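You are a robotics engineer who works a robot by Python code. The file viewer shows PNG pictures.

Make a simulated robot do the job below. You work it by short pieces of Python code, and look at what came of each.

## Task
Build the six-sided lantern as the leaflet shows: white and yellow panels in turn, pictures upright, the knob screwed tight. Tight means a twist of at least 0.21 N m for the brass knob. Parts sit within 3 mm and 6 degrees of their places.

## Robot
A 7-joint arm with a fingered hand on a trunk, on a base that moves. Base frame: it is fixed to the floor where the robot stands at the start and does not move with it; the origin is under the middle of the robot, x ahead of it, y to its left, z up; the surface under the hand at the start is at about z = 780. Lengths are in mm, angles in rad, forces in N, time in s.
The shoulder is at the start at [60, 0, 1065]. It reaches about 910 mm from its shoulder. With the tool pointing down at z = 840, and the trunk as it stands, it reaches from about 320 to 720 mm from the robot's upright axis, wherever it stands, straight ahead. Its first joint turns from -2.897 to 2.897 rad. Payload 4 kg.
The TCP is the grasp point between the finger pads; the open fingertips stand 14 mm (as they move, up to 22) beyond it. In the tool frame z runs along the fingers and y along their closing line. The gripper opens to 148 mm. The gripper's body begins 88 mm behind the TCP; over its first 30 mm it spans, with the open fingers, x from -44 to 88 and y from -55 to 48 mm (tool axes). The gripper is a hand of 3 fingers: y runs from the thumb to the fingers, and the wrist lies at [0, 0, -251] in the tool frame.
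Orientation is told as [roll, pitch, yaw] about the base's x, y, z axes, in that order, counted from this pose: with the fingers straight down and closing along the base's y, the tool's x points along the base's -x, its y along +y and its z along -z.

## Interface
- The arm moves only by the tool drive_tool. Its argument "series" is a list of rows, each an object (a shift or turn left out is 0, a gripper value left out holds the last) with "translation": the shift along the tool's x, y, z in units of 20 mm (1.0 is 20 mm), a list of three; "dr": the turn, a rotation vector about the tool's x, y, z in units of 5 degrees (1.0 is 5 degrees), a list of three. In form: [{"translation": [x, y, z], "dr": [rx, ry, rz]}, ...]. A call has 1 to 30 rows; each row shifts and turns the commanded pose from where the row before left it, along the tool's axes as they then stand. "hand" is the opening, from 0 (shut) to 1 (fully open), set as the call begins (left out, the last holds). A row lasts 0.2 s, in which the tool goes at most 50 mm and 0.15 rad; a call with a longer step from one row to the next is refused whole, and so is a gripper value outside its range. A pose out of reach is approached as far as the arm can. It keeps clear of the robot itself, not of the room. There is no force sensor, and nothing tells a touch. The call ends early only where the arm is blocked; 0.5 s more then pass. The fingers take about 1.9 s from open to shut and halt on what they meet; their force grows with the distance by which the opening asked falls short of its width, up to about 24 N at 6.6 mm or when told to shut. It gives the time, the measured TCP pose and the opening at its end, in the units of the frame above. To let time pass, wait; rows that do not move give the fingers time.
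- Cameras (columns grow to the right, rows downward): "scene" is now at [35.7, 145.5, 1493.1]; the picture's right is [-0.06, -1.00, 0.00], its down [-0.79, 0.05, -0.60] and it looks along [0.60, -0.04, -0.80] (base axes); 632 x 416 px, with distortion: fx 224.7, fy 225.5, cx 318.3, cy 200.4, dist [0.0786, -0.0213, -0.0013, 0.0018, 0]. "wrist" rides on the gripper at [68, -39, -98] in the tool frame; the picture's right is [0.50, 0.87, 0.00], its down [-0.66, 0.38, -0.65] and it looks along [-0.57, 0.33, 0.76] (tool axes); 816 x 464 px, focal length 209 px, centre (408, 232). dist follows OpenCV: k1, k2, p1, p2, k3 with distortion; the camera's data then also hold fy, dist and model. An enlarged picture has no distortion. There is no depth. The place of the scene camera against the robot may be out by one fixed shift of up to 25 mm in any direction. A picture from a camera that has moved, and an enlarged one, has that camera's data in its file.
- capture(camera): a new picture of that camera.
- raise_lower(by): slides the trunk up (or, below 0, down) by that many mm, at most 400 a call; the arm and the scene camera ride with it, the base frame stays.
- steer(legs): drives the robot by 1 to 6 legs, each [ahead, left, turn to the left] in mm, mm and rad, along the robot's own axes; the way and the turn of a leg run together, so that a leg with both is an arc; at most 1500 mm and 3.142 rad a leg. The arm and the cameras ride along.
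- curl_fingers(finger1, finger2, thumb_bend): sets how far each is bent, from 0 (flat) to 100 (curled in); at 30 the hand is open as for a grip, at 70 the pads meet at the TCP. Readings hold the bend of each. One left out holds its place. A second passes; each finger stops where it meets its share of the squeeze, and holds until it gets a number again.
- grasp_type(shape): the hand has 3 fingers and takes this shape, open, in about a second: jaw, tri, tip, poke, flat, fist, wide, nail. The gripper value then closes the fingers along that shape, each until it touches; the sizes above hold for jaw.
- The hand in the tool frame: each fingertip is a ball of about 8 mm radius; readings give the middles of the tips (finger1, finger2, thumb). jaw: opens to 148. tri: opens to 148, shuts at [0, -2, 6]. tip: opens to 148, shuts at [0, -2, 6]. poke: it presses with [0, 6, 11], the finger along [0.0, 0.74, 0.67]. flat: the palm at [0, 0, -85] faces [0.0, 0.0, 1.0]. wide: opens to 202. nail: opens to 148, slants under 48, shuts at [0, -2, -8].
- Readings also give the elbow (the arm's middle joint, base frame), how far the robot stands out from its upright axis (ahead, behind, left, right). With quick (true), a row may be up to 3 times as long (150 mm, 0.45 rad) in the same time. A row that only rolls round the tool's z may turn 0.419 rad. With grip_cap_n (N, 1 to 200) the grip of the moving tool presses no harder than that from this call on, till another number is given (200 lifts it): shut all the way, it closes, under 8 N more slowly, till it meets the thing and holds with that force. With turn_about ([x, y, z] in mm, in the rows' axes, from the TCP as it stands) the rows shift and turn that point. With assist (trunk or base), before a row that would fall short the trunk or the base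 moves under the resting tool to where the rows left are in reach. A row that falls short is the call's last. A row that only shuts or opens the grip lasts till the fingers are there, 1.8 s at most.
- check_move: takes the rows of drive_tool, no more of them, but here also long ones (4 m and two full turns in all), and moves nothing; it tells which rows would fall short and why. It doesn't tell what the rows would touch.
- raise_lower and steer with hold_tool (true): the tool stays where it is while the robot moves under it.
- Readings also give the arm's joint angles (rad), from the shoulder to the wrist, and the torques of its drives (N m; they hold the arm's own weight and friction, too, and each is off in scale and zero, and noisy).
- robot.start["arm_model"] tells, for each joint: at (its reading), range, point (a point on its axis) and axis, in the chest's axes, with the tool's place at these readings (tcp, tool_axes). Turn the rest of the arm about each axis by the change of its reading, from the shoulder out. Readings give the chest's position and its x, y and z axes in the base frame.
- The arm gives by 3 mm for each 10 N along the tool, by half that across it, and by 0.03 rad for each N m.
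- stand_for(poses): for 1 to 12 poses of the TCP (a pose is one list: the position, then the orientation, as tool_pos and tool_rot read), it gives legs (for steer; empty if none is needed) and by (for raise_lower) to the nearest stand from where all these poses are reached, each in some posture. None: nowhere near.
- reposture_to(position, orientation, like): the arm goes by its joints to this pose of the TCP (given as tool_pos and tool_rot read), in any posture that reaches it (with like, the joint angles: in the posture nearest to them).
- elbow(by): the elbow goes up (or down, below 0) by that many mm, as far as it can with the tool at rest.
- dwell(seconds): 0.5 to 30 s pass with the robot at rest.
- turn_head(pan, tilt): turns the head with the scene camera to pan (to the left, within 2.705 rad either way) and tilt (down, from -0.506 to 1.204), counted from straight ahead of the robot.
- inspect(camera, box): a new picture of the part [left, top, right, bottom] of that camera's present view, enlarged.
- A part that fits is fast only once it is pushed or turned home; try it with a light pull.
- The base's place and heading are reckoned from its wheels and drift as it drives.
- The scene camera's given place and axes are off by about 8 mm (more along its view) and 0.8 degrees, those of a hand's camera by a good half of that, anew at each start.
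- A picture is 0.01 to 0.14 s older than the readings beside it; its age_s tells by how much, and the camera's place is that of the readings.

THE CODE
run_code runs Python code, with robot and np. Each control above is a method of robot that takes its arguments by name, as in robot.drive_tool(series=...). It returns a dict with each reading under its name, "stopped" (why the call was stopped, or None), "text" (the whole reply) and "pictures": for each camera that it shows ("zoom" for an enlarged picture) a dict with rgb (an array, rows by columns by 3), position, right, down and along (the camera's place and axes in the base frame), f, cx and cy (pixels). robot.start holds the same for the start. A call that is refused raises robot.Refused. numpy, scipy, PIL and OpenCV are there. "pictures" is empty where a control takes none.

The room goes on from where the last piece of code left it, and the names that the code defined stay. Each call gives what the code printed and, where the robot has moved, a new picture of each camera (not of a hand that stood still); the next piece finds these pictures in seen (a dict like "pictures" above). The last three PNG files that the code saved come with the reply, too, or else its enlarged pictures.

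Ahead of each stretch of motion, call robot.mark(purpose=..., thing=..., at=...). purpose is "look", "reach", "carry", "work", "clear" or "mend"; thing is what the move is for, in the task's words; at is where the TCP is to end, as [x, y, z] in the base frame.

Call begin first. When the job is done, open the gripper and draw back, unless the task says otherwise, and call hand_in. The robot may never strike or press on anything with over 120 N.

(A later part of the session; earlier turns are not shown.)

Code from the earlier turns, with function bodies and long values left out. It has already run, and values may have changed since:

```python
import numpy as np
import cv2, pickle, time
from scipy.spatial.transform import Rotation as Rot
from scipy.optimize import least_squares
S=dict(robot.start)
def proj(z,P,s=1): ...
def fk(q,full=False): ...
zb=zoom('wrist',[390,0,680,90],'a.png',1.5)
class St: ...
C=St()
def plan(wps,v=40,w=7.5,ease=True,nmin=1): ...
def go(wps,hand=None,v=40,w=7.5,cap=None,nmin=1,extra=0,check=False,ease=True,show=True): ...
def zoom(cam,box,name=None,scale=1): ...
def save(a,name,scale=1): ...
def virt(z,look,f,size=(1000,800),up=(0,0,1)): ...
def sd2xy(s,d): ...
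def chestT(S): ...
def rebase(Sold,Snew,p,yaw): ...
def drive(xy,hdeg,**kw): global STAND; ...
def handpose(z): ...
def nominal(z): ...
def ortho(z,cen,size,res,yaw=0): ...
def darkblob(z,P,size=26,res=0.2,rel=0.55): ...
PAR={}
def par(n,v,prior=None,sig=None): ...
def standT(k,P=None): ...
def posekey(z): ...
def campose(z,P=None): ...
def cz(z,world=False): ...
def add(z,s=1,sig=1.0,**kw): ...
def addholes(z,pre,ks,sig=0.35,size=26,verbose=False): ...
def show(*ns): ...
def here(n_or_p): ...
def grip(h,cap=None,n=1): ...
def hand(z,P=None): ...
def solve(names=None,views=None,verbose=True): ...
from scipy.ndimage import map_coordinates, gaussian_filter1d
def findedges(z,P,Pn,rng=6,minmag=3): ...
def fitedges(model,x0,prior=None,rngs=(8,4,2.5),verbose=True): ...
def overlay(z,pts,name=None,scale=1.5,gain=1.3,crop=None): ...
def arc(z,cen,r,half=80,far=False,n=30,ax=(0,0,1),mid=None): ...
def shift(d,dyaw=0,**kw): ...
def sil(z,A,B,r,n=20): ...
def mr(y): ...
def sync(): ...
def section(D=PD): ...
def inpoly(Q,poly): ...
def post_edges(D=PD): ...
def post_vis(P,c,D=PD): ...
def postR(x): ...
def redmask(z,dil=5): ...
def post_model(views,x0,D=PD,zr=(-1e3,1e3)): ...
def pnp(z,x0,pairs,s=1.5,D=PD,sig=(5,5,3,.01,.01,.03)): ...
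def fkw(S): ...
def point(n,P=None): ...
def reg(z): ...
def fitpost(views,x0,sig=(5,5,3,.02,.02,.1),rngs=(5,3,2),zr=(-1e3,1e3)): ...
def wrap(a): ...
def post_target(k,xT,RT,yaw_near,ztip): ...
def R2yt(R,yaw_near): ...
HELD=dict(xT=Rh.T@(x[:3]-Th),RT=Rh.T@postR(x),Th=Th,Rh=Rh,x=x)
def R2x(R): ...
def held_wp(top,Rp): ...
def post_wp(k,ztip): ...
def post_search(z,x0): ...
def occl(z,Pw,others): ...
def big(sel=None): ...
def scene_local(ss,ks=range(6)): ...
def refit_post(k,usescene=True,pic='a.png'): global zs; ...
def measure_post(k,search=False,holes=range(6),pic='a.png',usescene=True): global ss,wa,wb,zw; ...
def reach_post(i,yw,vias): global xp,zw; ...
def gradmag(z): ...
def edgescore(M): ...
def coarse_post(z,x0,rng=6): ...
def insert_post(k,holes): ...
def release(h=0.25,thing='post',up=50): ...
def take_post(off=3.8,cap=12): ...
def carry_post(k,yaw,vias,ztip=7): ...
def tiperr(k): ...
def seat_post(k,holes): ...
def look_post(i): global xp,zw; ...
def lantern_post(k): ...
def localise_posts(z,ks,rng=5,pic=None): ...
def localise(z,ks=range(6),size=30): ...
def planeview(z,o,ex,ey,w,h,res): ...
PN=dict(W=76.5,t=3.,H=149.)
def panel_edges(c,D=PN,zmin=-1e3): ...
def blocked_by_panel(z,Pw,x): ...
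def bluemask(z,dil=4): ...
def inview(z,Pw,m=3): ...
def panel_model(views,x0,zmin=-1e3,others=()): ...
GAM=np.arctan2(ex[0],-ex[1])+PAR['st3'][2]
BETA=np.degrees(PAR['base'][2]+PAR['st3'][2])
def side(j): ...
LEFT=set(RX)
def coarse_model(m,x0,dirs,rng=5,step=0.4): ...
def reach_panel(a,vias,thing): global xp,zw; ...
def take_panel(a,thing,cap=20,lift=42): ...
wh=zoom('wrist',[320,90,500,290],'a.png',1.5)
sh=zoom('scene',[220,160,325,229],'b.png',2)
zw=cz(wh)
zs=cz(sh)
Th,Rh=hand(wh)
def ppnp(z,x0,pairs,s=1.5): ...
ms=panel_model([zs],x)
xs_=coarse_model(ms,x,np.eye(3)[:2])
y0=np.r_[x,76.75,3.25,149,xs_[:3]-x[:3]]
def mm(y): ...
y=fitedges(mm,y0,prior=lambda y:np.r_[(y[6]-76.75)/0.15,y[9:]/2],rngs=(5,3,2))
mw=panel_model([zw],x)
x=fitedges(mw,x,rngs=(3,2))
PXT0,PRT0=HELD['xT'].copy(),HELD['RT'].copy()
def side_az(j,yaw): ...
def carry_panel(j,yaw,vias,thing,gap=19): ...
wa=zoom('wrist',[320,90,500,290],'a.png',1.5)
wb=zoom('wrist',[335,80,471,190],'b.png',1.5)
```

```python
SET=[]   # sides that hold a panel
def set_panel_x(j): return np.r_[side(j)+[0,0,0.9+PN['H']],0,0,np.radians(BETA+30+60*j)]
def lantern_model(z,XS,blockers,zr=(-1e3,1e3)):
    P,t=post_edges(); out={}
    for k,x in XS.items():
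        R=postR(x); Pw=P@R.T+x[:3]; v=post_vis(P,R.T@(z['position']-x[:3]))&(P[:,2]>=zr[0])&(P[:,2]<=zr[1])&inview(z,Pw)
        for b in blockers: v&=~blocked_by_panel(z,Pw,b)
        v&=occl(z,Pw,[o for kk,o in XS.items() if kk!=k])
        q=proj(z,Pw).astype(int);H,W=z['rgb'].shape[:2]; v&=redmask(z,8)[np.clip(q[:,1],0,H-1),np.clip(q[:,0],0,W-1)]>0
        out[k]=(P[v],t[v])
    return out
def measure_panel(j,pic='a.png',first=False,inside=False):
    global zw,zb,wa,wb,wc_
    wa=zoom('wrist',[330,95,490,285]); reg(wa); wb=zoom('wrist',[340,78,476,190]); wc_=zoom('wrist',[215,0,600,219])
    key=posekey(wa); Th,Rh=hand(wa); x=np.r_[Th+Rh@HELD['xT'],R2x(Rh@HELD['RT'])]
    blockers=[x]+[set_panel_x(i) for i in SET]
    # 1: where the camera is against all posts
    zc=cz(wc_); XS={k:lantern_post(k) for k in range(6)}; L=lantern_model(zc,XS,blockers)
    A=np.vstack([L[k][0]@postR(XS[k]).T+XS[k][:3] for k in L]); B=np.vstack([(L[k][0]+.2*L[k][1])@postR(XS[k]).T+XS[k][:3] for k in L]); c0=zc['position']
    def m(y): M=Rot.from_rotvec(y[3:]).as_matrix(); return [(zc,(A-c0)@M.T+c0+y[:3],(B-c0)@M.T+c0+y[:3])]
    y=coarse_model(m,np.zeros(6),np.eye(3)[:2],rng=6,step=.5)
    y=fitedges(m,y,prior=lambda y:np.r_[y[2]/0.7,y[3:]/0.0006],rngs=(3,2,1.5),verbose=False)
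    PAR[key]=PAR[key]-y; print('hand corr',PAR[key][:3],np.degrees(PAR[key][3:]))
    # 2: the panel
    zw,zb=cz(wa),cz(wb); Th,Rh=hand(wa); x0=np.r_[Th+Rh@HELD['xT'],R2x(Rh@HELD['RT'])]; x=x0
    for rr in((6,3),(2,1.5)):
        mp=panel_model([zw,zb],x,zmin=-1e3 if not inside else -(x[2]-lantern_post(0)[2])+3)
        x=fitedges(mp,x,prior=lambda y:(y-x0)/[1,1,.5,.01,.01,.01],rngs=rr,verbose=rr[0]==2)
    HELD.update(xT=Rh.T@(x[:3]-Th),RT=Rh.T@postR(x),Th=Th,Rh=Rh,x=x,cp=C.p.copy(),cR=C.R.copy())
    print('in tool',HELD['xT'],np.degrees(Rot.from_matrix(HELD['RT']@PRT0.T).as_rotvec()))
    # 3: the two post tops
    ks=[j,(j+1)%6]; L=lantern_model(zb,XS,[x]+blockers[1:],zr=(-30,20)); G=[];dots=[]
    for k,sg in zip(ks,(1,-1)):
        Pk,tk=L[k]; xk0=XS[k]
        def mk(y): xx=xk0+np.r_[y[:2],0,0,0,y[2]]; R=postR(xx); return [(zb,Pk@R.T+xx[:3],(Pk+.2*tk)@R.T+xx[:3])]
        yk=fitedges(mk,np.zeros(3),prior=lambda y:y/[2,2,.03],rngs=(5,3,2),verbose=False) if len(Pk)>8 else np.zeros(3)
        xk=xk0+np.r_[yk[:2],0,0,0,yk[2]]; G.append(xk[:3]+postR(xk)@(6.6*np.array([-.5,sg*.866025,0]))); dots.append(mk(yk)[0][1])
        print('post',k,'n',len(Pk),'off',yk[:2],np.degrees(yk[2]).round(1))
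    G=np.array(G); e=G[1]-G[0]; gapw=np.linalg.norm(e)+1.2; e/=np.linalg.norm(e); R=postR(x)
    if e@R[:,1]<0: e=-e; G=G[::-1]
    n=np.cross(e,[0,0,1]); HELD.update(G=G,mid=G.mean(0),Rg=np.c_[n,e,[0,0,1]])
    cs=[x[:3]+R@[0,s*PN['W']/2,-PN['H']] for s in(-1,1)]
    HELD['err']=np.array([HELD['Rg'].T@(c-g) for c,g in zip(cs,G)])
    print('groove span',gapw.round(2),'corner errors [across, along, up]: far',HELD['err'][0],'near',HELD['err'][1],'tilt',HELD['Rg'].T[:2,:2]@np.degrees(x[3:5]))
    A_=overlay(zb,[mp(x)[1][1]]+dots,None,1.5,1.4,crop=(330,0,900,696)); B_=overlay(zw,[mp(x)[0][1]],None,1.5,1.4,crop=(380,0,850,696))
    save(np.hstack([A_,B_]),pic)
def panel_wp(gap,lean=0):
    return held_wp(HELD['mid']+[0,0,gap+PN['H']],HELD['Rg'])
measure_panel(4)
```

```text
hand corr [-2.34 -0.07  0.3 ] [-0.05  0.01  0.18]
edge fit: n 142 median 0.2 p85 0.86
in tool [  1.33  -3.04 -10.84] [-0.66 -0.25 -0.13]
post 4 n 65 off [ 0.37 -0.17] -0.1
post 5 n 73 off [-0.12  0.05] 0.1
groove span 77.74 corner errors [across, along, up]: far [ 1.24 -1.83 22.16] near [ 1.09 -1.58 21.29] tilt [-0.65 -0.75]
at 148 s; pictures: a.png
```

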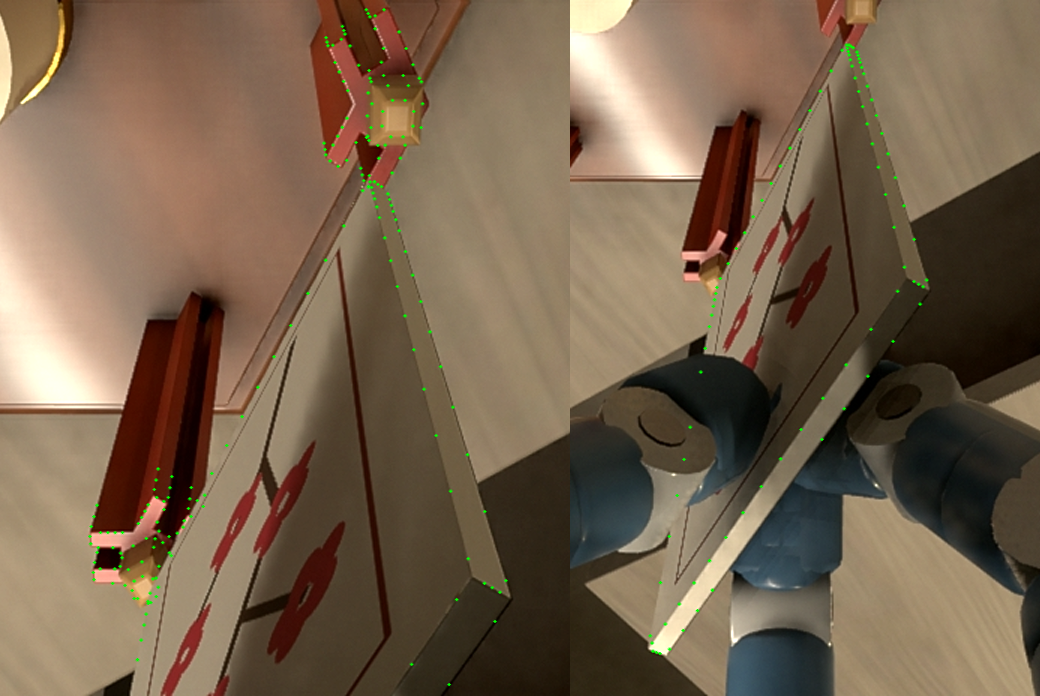

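```python
w=panel_wp(4); w1=panel_wp(15)
go([w1,w],v=6,w=1)
measure_panel(4)
```

```text
t 149.5 stop None pos [687.0, -201.5, 1103.8] err [0.13 2.14 1.69] rerr [-0.24  0.21  0.3 ] w 3.4 q [0.595, 0.855, -0.367, 0.845, 0.29, 1.494, 0.014] chest [181.8, 192.2, 1153.6]
hand corr [-1.43 -0.37  0.4 ] [-0.08  0.01  0.12]
edge fit: n 146 median 0.19 p85 0.78
in tool [  1.35  -3.04 -10.81] [-0.67 -0.28 -0.16]
post 4 n 50 off [ 0.55 -0.06] 0.3
post 5 n 69 off [-0.12  0.05] -0.1
groove span 77.53 corner errors [across, along, up]: far [-0.6  -0.11  3.11] near [-0.74  0.36  3.07] tilt [-0.03  0.02]
at 149 s; pictures: scene, wrist, a.png
```

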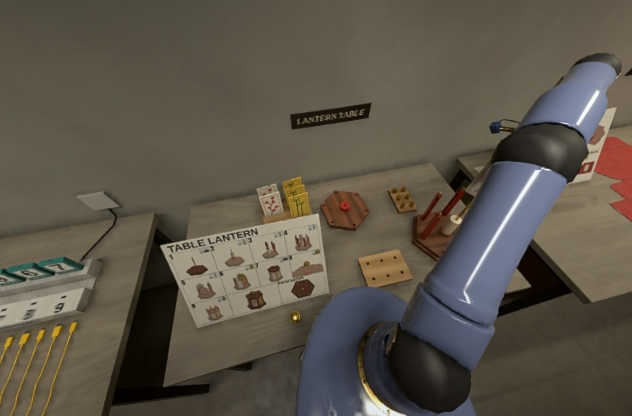

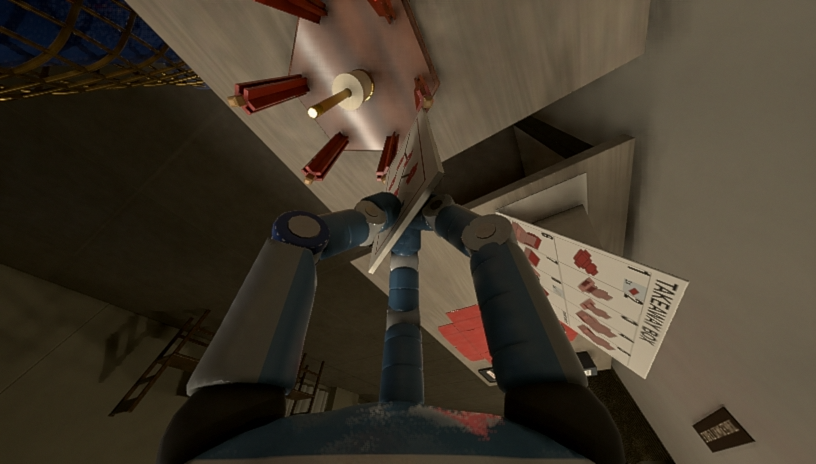

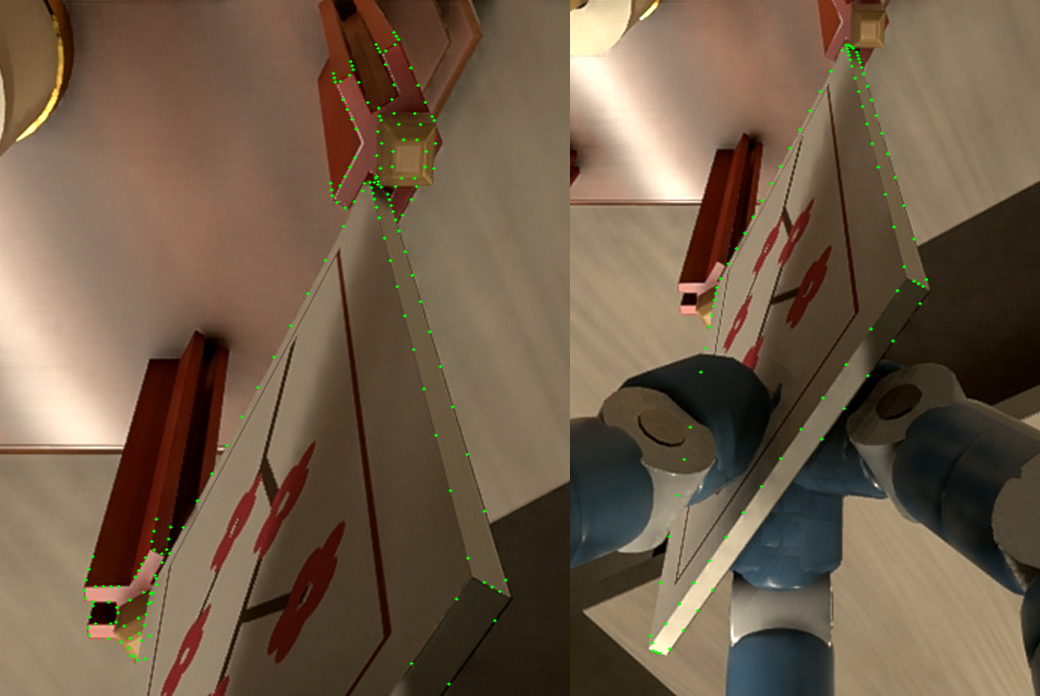

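```python
def nudge_wp(gap,k=1.0):
    e=HELD['err'].mean(0); return (HELD['cp']+HELD['Rg']@[-k*e[0],-k*e[1],gap-e[2]],C.yaw)
go([nudge_wp(1.3)],v=1.2)
measure_panel(4)
```

```text
t 150.7 stop None pos [687.4, -201.9, 1099.5] err [ 0.2   2.33 -0.82] rerr [-0.33  0.14  0.29] w 3.4 q [0.593, 0.857, -0.367, 0.848, 0.29, 1.489, 0.014] chest [181.8, 192.2, 1153.6]
hand corr [-1.53 -0.98  0.63] [0.   0.08 0.09]
edge fit: n 146 median 0.2 p85 0.75
in tool [  1.34  -3.04 -10.79] [-0.68 -0.28 -0.14]
post 4 n 51 off [ 0.45 -0.13] 0.2
post 5 n 69 off [-0.19 -0.1 ] -0.4
groove span 77.49 corner errors [across, along, up]: far [-0.19  0.14  0.91] near [-0.32  0.65  0.86] tilt [-0.04 -0.02]
at 151 s; pictures: scene, wrist, a.png
```

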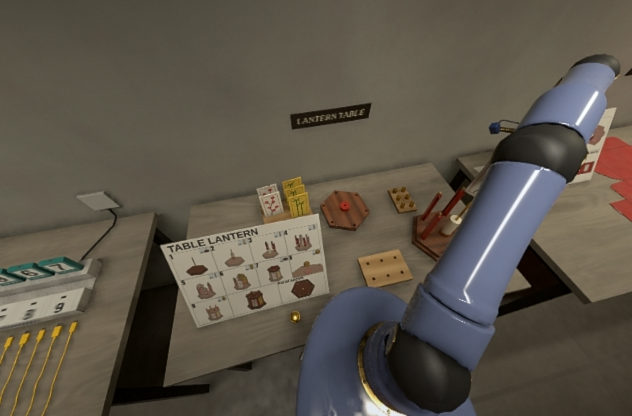

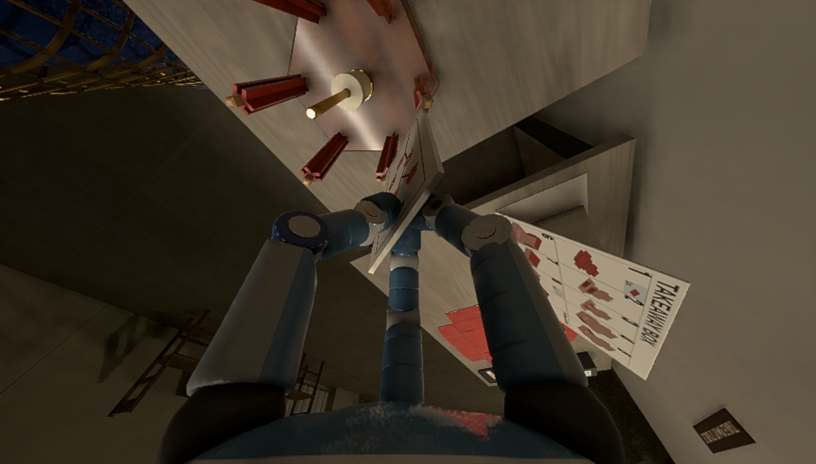

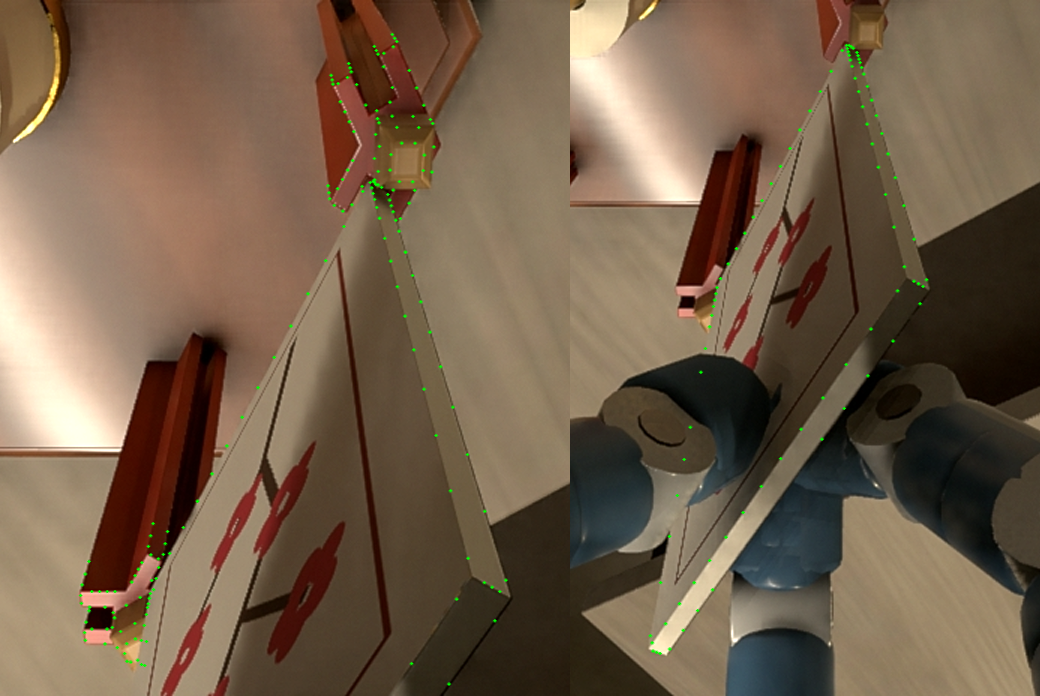

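```python
def fz(t0):
    """upward force on the tool from the change of the torques (N)"""
    p,R,ps,ax=fk(np.array(S['joint angles']),True); J=np.cross(ax,p-ps)/1000; dt=np.array(S['joint torques'])-t0
    return float(-(J[[1,3],2]@dt[[1,3]])/(J[[1,3],2]@J[[1,3],2]))
robot.mark(purpose='work',thing='white panel',at=[float(C.p[0]),float(C.p[1]),951])
t0=np.array(S['joint torques'])
go([nudge_wp(0.5),nudge_wp(-4)],v=1.6)
print('force up',round(fz(t0),1))
measure_panel(4,inside=True)
```

```text
t 151.8 stop None pos [687.1, -202.3, 1097.6] err [0.04 2.38 2.16] rerr [-0.24  0.21  0.3 ] w 3.4 q [0.593, 0.857, -0.365, 0.862, 0.29, 1.475, 0.012] chest [181.8, 192.2, 1153.6]
force up -0.1
hand corr [-1.69 -0.92 -0.04] [-0.03  0.06  0.05]
edge fit: n 106 median 0.14 p85 0.66
in tool [  1.38  -3.05 -10.85] [-0.6  -0.19 -0.22]
post 4 n 50 off [ 0.49 -0.19] 0.1
post 5 n 69 off [-0.14 -0.16] -0.3
groove span 77.52 corner errors [across, along, up]: far [-0.42 -0.22 -3.23] near [-0.6   0.26 -3.15] tilt [0.06 0.12]
at 152 s; pictures: scene, wrist, a.png
```

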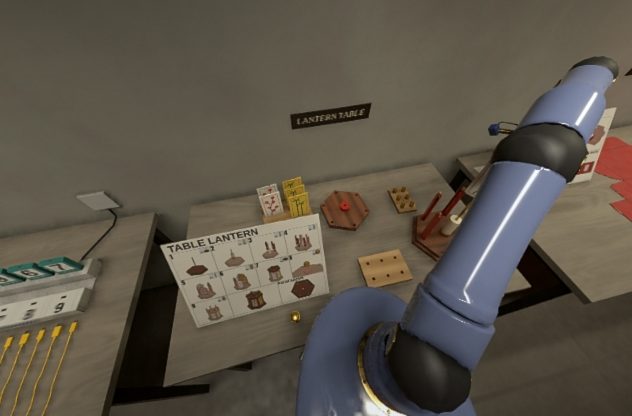

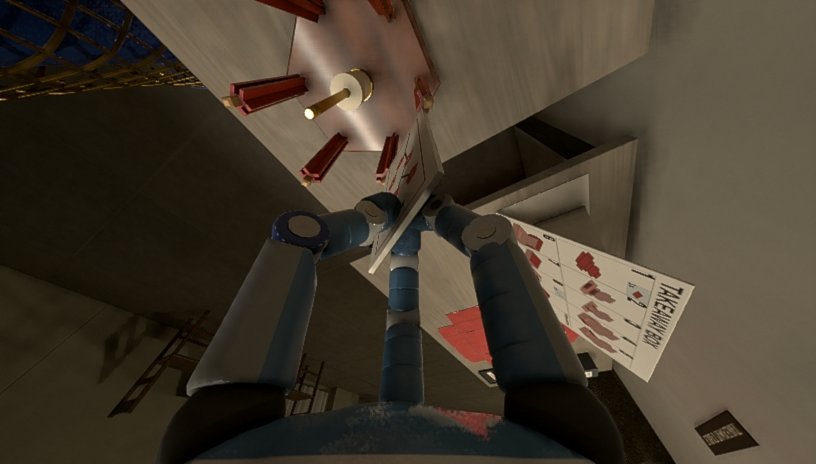

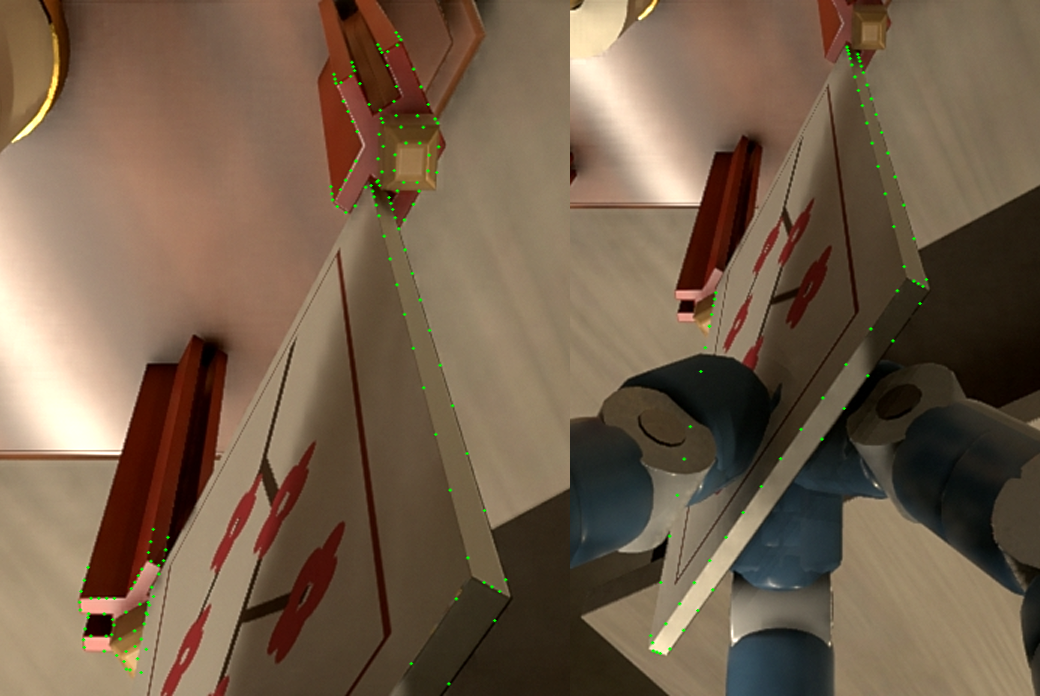

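```python
t0=np.array(S['joint torques'])
go([nudge_wp(-75)],v=14)
print('force up',round(fz(t0),1),S['joint torques'])
measure_panel(4,inside=True)
```

```text
t 153.6 stop None pos [685.4, -202.7, 1025.0] err [-1.98  2.38  1.37] rerr [-0.24  0.21  0.3 ] w 3.5 q [0.564, 0.899, -0.386, 1.018, 0.328, 1.292, -0.028] chest [180.2, 192.4, 1151.9]
force up 0.5 [-0.7, -20.32, -1.71, -6.57, 0.07, 0.02, -0.02]
hand corr [-0.36 -0.13  0.62] [-0.08  0.13  0.01]
edge fit: n 63 median 0.14 p85 0.73
in tool [  1.52  -3.18 -11.17] [-0.48  0.16 -0.34]
post 4 n 0 off [0. 0.] 0.0
post 5 n 69 off [-0.01  0.08] -0.1
groove span 78.01 corner errors [across, along, up]: far [ -0.52   0.76 -75.22] near [ -1.13   0.75 -74.78] tilt [0.33 0.23]
at 154 s; pictures: scene, wrist, a.png
```

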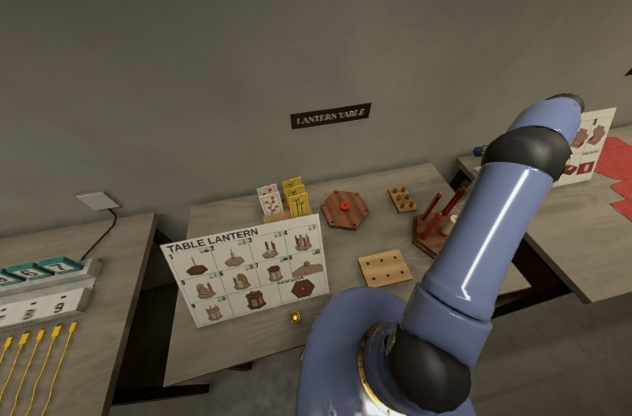

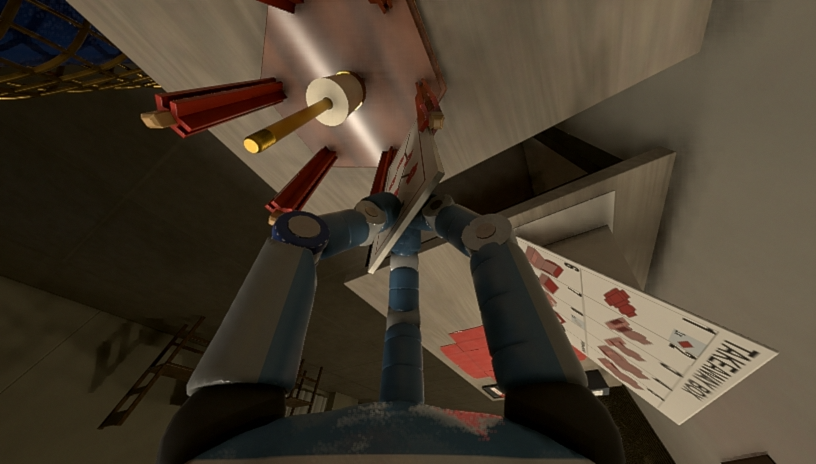

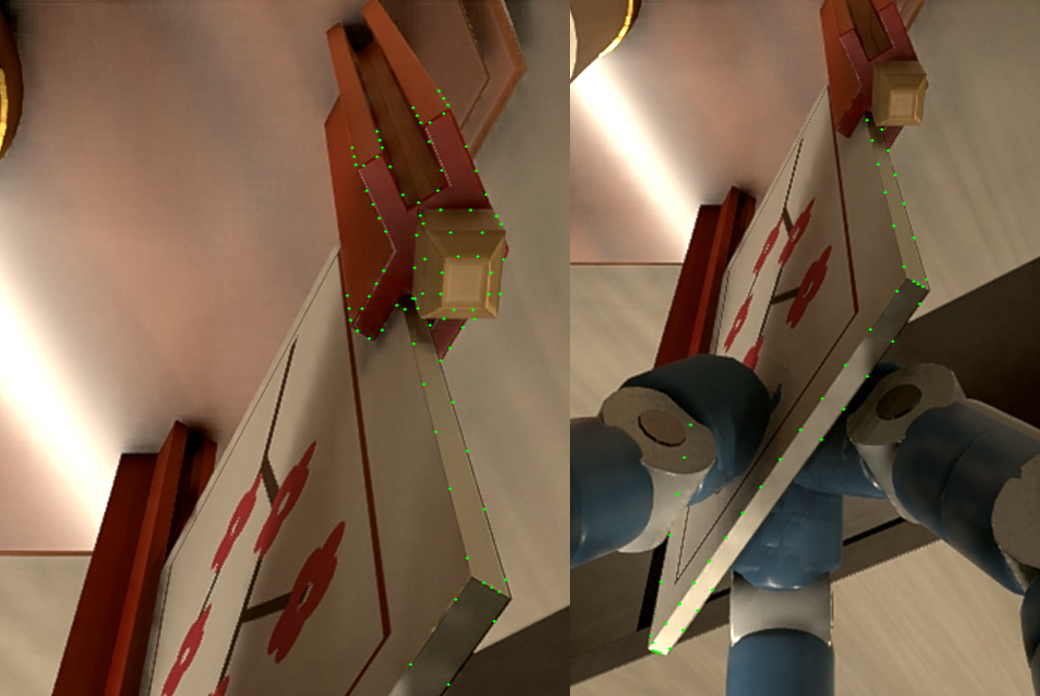

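```python
t0=np.array(S['joint torques'])
e=HELD['err'].mean(0); tg=HELD['cp']+HELD['Rg']@[0.6,-0.2,-151-e[2]]
go([(tg,C.yaw)],v=13)
print('force up',round(fz(t0),1),S['joint torques'])
measure_panel(4,inside=True)
zz=zoom('wrist',[280,0,580,330],'b.png',1.5)
```

```text
t 155.3 stop None pos [688.2, -203.9, 951.2] err [0.59 1.77 3.57] rerr [-0.33  0.14  0.29] w 3.5 q [0.567, 0.984, -0.36, 1.089, 0.347, 1.136, -0.045] chest [179.7, 192.7, 1152.1]
force up 7.3 [-0.43, -16.17, -1.09, -4.22, 0.12, 0.05, -0.05]
hand corr [-1.65 -0.31  0.45] [-0.01  0.21 -0.17]
numpy/_core/fromnumeric.py:3860: RuntimeWarning: Mean of empty slice.
  return _methods._mean(a, axis=axis, dtype=dtype,
numpy/_core/_methods.py:144: RuntimeWarning: invalid value encountered in scalar divide
  ret = ret.dtype.type(ret / rcount)
Traceback (most recent call last):
  File "code74", line 6, in <module>
    measure_panel(4,inside=True)
    ~~~~~~~~~~~~~^^^^^^^^^^^^^^^
  File "code69", line 29, in measure_panel
    x=fitedges(mp,x,prior=lambda y:(y-x0)/[1,1,.5,.01,.01,.01],rngs=rr,verbose=rr[0]==2)
  File "code23", line 63, in fitedges
    if verbose: print('edge fit: n',sum(e[2].sum() for e in E),'median',np.median(np.abs(s.fun[s.fun!=0])).round(2),'p85',np.percentile(np.abs(s.fun[s.fun!=0]),85).round(2))
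                                                                                                                          ~~~~~~~~~~~~~^^^^^^^^^^^^^^^^^^^^^^^^^^^^
IndexError: index -1 is out of bounds for axis 0 with size 0
at 155 s; pictures: scene, wrist, 306_zoom.png, 307_zoom.png, 308_zoom.png
```

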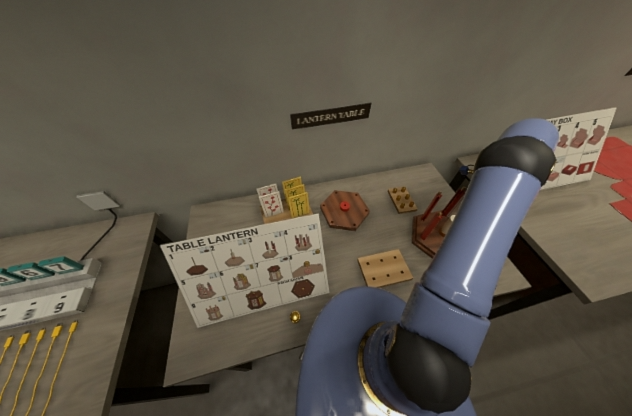

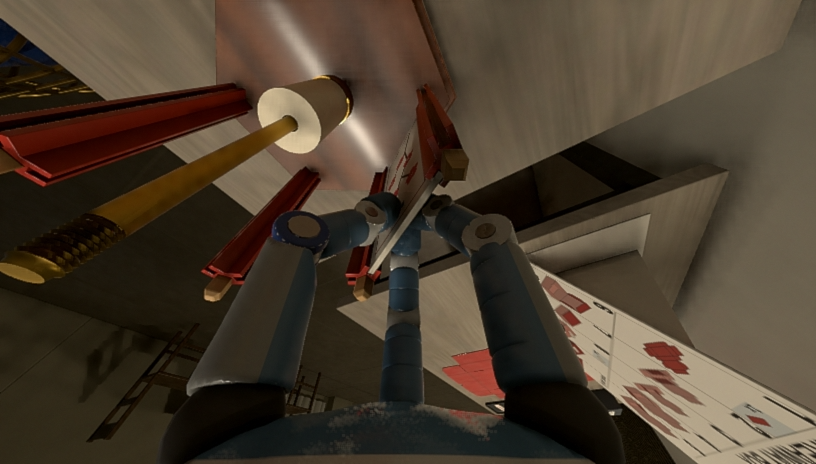

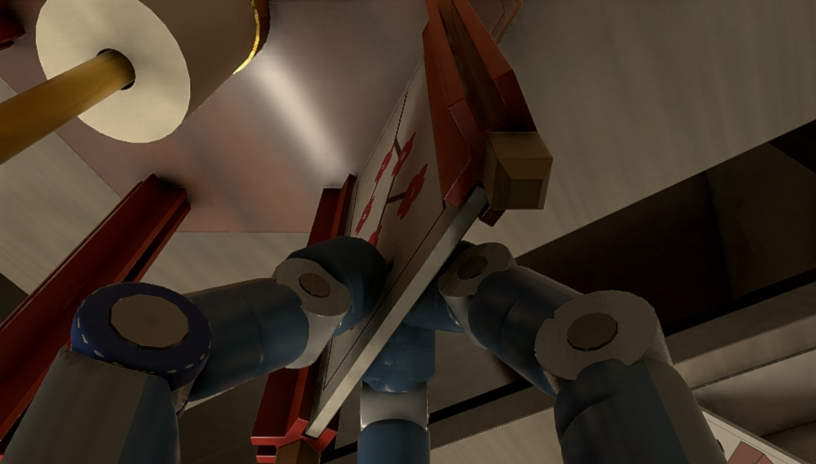

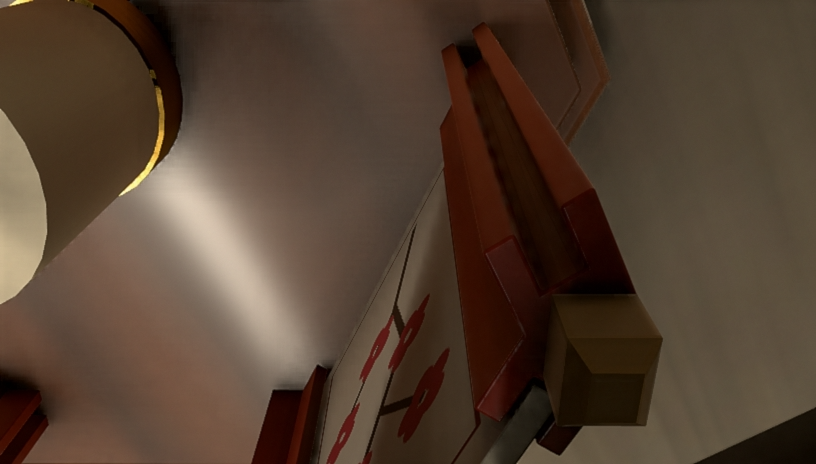

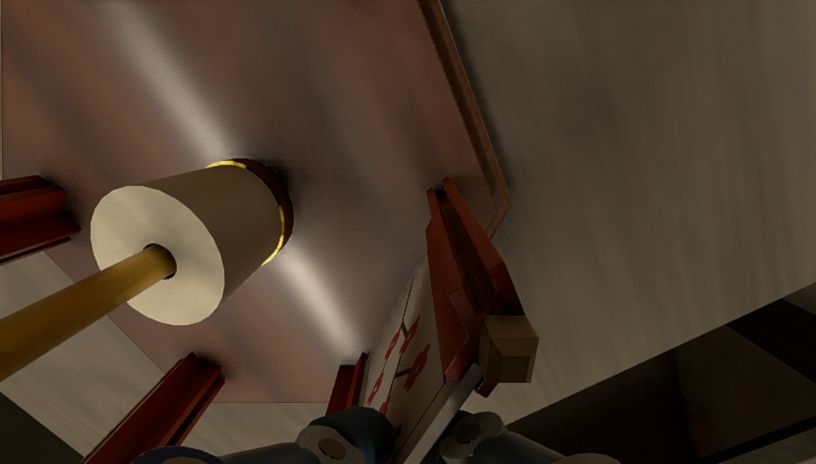

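```python
SET.append(4)
def release_panel(thing):
    robot.mark(purpose='clear',thing=thing,at=[float(C.p[0]),float(C.p[1]),float(C.p[2]+50)])
    go([(C.p+[0,0,2],C.yaw)],hand=0.15,v=1,extra=2,ease=False,show=False); print('width',S['gripper_width'])
release_panel('white panel')
c0=C.p.copy()
reach_panel('w1',[(c0+[0,0,50],C.yaw),([718,-100,1052],-125,(0,0)),([745,200,1035],-95),([762,440,992],-75)],'white panel')
sE=zoom('scene',[400,175,510,270],'b.png',2)
```

```text
width 23.0
t 161.8 stop None pos [767.9, 515.1, 957.1] err [-1.98 -0.51  0.65] rerr [-0.16  0.31  0.03] w 23.2 q [-0.55, 1.023, -0.037, 0.944, 0.033, 1.182, 0.225] chest [180.5, 192.7, 1155.4]
edge fit: n 57 median 0.13 p85 0.25
panel-pred [-2.28  1.58  0.13] [-0.48  2.08 17.58] in tool [ 2.39 -2.48 23.55]
at 162 s; pictures: scene, wrist, a.png, b.png
```

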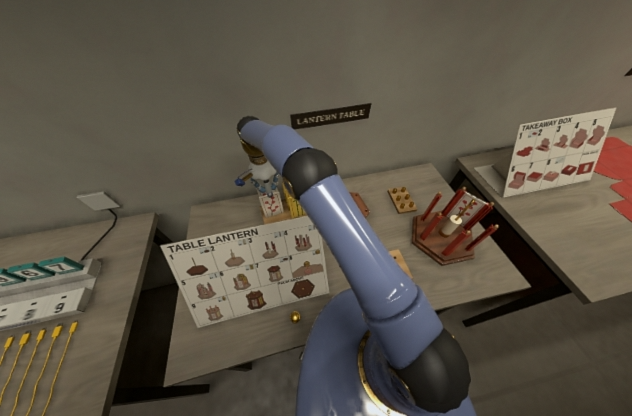

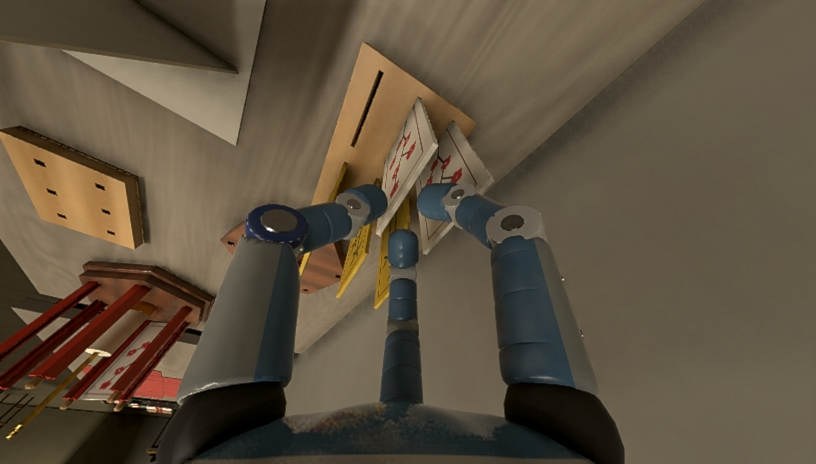

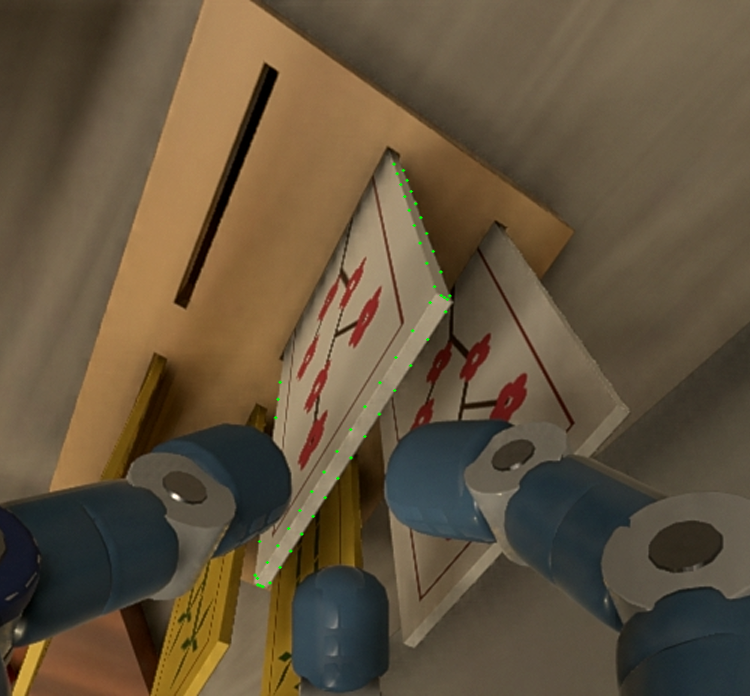

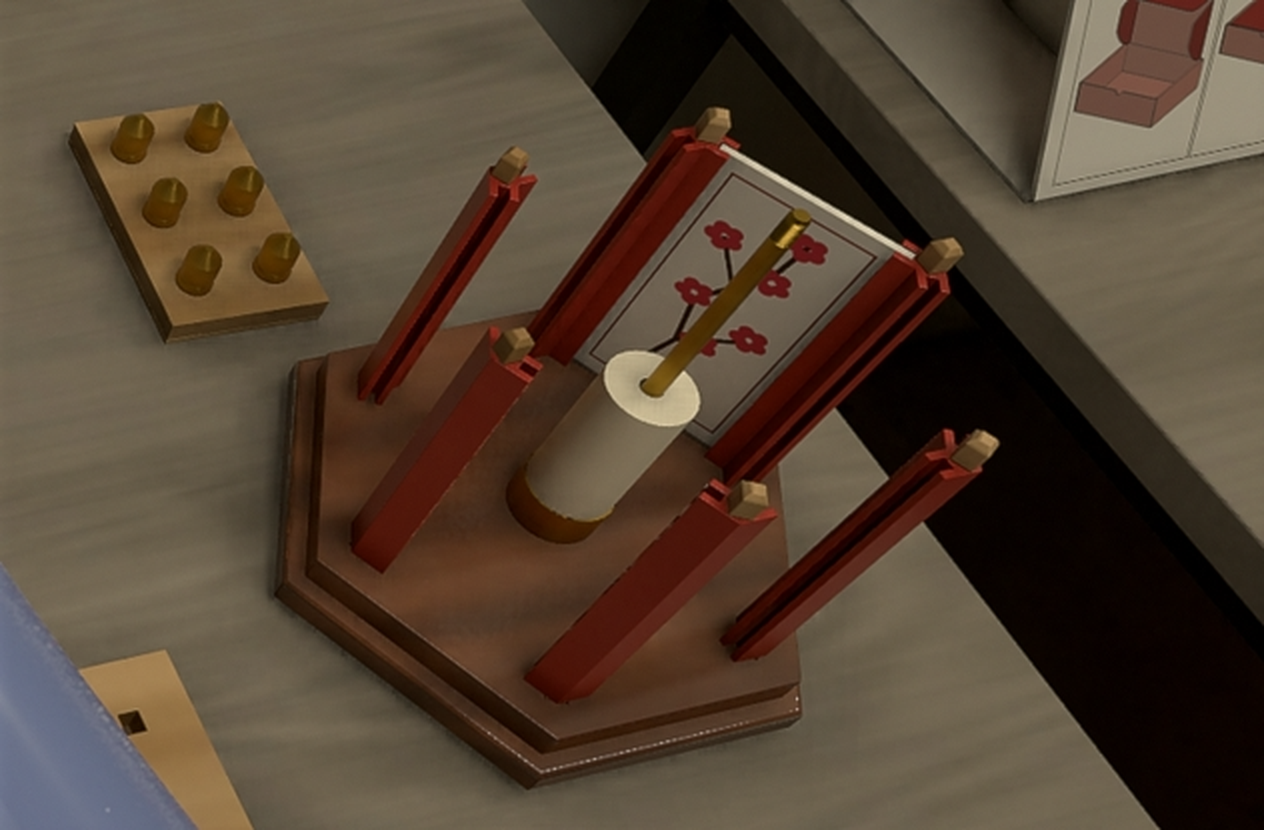

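```python
def inhand():
    wh=zoom('wrist',[320,90,500,290]); reg(wh); zw=cz(wh); Th,Rh=hand(wh); x0=np.r_[Th+Rh@PXT0,R2x(Rh@PRT0)]
    m=panel_model([zw],x0); x=coarse_model(m,x0,np.eye(3)[:2],rng=4)
    for rr in((8,5),(3,2)):
        m=panel_model([zw],x); x=fitedges(m,x,prior=lambda y:(y-x0)/[3,3,2,.03,.03,.03],rngs=rr,verbose=rr[0]==3)
    HELD.update(xT=Rh.T@(x[:3]-Th),RT=Rh.T@postR(x),Th=Th,Rh=Rh,x=x,cp=C.p.copy(),cR=C.R.copy())
    print('in tool',HELD['xT'],np.degrees(Rot.from_matrix(HELD['RT']@PRT0.T).as_rotvec()))
    overlay(zw,[m(x)[0][1]],'c.png',1.5,1.3,crop=(380,0,850,696))
take_panel('w1','white panel'); inhand()
carry_panel(0,-20,[[745,505,1030],[715,440,1110],[690,200,1138],[668,-20,1134]],'white panel')
measure_panel(0)
```

```text
t 164.0 stop None pos [765.8, 519.3, 922.0] err [-2.58  1.67 -0.84] rerr [-0.1   0.33  0.03] w 3.1 q [-0.555, 1.072, -0.035, 0.956, 0.035, 1.119, 0.232] chest [180.6, 192.8, 1155.4]
[[7.0, 4.7, 5.2], [-6.5, 3.9, 6.2], [0.0, -10.2, 5.9]] [70.0, 70.0, 68.0]
t 165.3 stop None pos [765.6, 520.3, 964.5] err [-2.78  2.67 -0.34] rerr [-0.1   0.33  0.03] w 3.2 q [-0.557, 1.016, -0.033, 0.932, 0.031, 1.199, 0.234] chest [180.6, 192.8, 1155.4]
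[[6.3, 3.9, 4.5], [-4.7, 3.6, 4.9], [0.2, -9.1, 5.5]]
edge fit: n 82 median 0.19 p85 0.85
in tool [ -1.48  -2.48 -11.56] [ 1.39  0.74 -0.47]
19 rows: every row is in reach
fingertips at the last pose, as now bent (base frame): [[658.0, -57.0, 1115.0], [668.0, -61.0, 1115.0], [659.0, -71.0, 1115.0]]
t 169.8 stop None pos [660.6, -64.8, 1120.4] err [-1.42 -0.6   1.31] rerr [-0.19  0.23  0.44] w 3.2 q [0.454, 0.443, -0.168, 1.466, 0.094, 1.243, -1.843] chest [180.4, 192.5, 1155.0]
hand corr [-1.47 -0.29  0.49] [-0.02 -0.   -0.11]
edge fit: n 133 median 0.46 p85 1.49
in tool [ -1.27  -2.71 -12.13] [ 1.46  1.43 -1.07]
post 0 n 50 off [-0.13  0.08] -0.2
post 1 n 66 off [-0.02  0.12] 1.1
groove span 77.89 corner errors [across, along, up]: far [-2.3   4.16 21.26] near [-3.71  4.24 22.45] tilt [0.88 0.29]
at 170 s; pictures: scene, wrist, c.png, a.png
```

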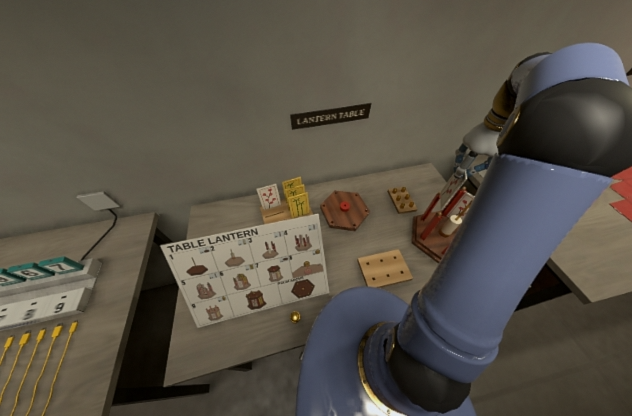

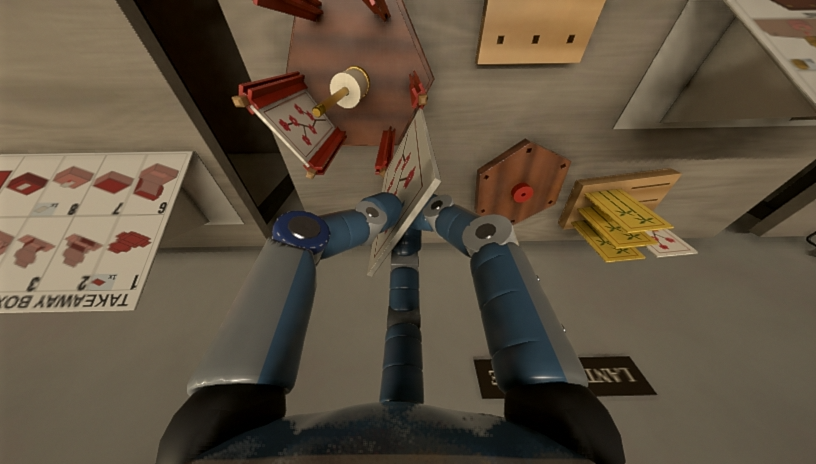

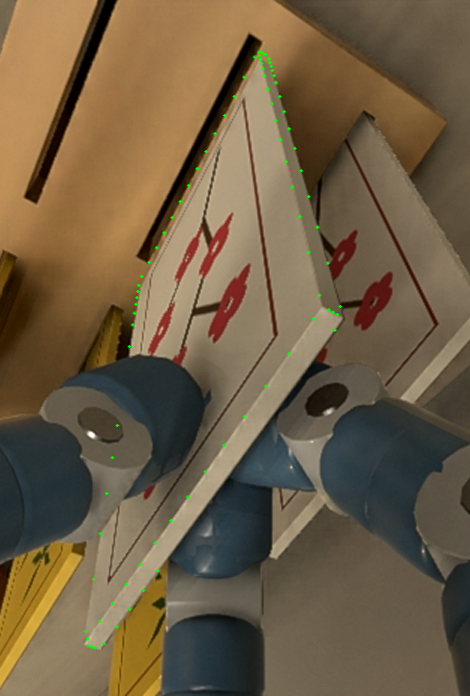

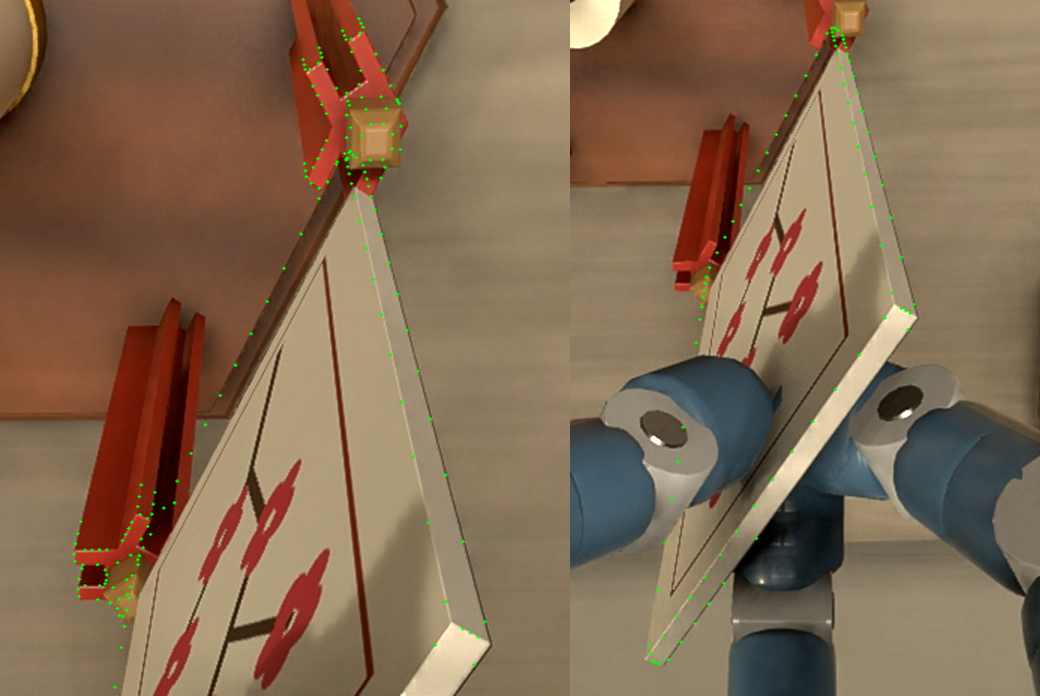

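```python
# the printed frame's place on the panel, from the earlier full view
yy=y  # (fit of the first panel)
zs=cz(sh); xs1=yy[:6]+np.r_[yy[9:12],0,0,0] if len(yy)==12 else None
R=postR(xs1); im=planeview(zs,xs1[:3]+R@[-1.6,45,5],-R[:,1],-R[:,2],90,160,0.1).astype(float); g=im[...,1]
rowp=g[900:1400].mean(0); colp=g[:,200:300].mean(1)
print('sides',45-0.1*(80+np.argmin(rowp[80:200])+.5),45-0.1*(700+np.argmin(rowp[700:820])+.5),'top/bottom',0.1*(80+np.argmin(colp[80:200])+.5)-5,0.1*(1400+np.argmin(colp[1400:1500])+.5)-5)
```

```text
sides 28.849999999999998 -28.85000000000001 top/bottom 7.850000000000001 137.95000000000002
at 170 s; pictures: none, as the robot has not moved
```

```python
save(np.clip(im[1250:1600]*1.5,0,255).astype(np.uint8),'b.png')
def frame_pts(c,D=PN):
    sx=1 if c[0]>0 else -1; t=sx*D['t']/2; a,b,w=-7.85,-137.95,28.85; E=[]
    for s in(1,-1): E+=[([t,s*w,z],[0,0,1]) for z in np.linspace(a-4,b+2,16)]
    for z in(a,b): E+=[([t,v,z],[0,1,0]) for v in np.linspace(-w+2,w-2,12)]
    return np.array([e[0] for e in E],float),np.array([e[1] for e in E],float)
def ridgemap(z,sg=1.0):
    k='ridge%.1f'%sg
    if k not in z:
        g=np.log(z['rgb'][...,1].astype(np.float32)+8); z[k]=np.clip(cv2.GaussianBlur(cv2.morphologyEx(cv2.GaussianBlur(g,(0,0),.6),cv2.MORPH_BLACKHAT,np.ones((9,9),np.uint8)),(0,0),sg),0,0.5)
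    return z[k]
def ridge_at(z,P,sg):
    q=proj(z,P)-.5; return map_coordinates(ridgemap(z,sg),[q[:,1],q[:,0]],order=1,mode='constant')
def findridges(z,P,Pn,rng):
    a=proj(z,P);t=proj(z,Pn)-a;t/=np.linalg.norm(t,axis=1)[:,None];n=np.c_[-t[:,1],t[:,0]]; s=np.arange(-rng,rng+.01,.2); pr=0
    for o in(-2,0,2):
        q=a[:,None]+s[None,:,None]*n[:,None]+o*t[:,None]-.5; pr=pr+map_coordinates(-np.log(z['rgb'][...,1].astype(np.float32)+8),[q[...,1],q[...,0]],order=1,mode='nearest')/3
    pr=gaussian_filter1d(pr,5,axis=1,mode='nearest'); k=pr.argmax(1); i=np.arange(len(k))
    ok=(k>1)&(k<len(s)-2)&(pr[i,k]-np.maximum(pr[:,0],pr[:,-1])>0.03)
    return a+n*s[k][:,None],n,ok
def fit_panel(views,x0,zmin=-1e3,search=True,free=None,verbose=True):
    x=x0.copy()
    def fr(x):
        R=postR(x); out=[]
        for z in views:
            P,t=frame_pts(R.T@(z['position']-x[:3])); v=inview(z,P@R.T+x[:3])&(P[:,2]>zmin); out.append((z,P[v],t[v]))
        return out
    if search:
        mt=panel_model(views[:1],x,zmin=-0.1); x=coarse_model(mt,x,np.eye(3)[:2],rng=3,step=.3)
        x=fitedges(mt,x,prior=lambda y:(y-x0)/[3,3,2,.02,.02,.03],rngs=(6,4,2),verbose=False)
        m=panel_model(views,x,zmin); F=fr(x); best=[]; R=postR(x)
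        for a in np.radians(np.arange(-3,3.01,.2)):
            for b in np.radians(np.arange(-3,3.01,.15)):
                xx=np.r_[x[:3],R2x(R@Rot.from_rotvec([a,b,0]).as_matrix())]; Rr=postR(xx)
                best.append((edgescore(m(xx))+25*sum(ridge_at(z,P@Rr.T+xx[:3],1.5).sum() for z,P,t in F),xx))
        x=max(best,key=lambda b:b[0])[1]
    for rng in(4,3,2):
        m=panel_model(views,x,zmin); F=fr(x); R=postR(x)
        E=[findedges(z,P,Pn,rng) for z,P,Pn in m(x)]; G=[findridges(z,P@R.T+x[:3],(P+.2*t)@R.T+x[:3],rng+1) for z,P,t in F]
        def f(y):
            D=dict(PN,H=y[6]) if free else None; R=postR(y)
            return np.concatenate([((proj(z,P)-e)*n).sum(1)*ok for (z,P,Pn),(e,n,ok) in zip(m(y[:6],D),E)]+[((proj(z,P@R.T+y[:3])-e)*n).sum(1)*ok for (z,P,t),(e,n,ok) in zip(F,G)]+[(y[:6]-x0)/[3,3,2,.03,.03,.03]])
        s=least_squares(f,np.r_[x,PN['H']] if free else x,loss='cauchy',f_scale=.5,x_scale='jac'); x=s.x[:6]
    r=np.abs(s.fun[s.fun!=0])
    if verbose: print('panel fit: edges',sum(e[2].sum() for e in E),'frame',sum(e[2].sum() for e in G),'median',np.median(r).round(2),'p85',np.percentile(r,85).round(2),s.x[6:])
    R=postR(x); return x,[np.vstack([a[1],P@R.T+x[:3]]) for a,(z,P,t) in zip(m(x),F)]
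zw,zb=cz(wa),cz(wb); Th,Rh=hand(wa)
x,dots=fit_panel([zw,zb],np.r_[Th+Rh@HELD['xT'],R2x(Rh@PRT0)],free=True)
print(Rh.T@(x[:3]-Th),np.degrees(Rot.from_matrix(Rh.T@postR(x)@PRT0.T).as_rotvec()))
save(np.hstack([overlay(zb,[dots[1]],None,1.5,1.4,crop=(330,0,900,696)),overlay(zw,[dots[0]],None,1.5,1.4,crop=(380,0,850,696))]),'a.png')
x1,_=fit_panel([cz(wh)],yy[:6],free=True); print(x1[:3]-yy[:3],np.degrees(x1[3:]-yy[3:6]))
```

```text
panel fit: edges 144 frame 66 median 0.17 p85 0.67 [146.28]
[ -1.94  -2.52 -11.07] [ 0.21  0.35 -0.34]
panel fit: edges 82 frame 34 median 0.2 p85 0.71 [142.38]
[-0.02  0.04 -0.02] [0.19 0.43 0.11]
at 170 s; pictures: b.png, a.png
```

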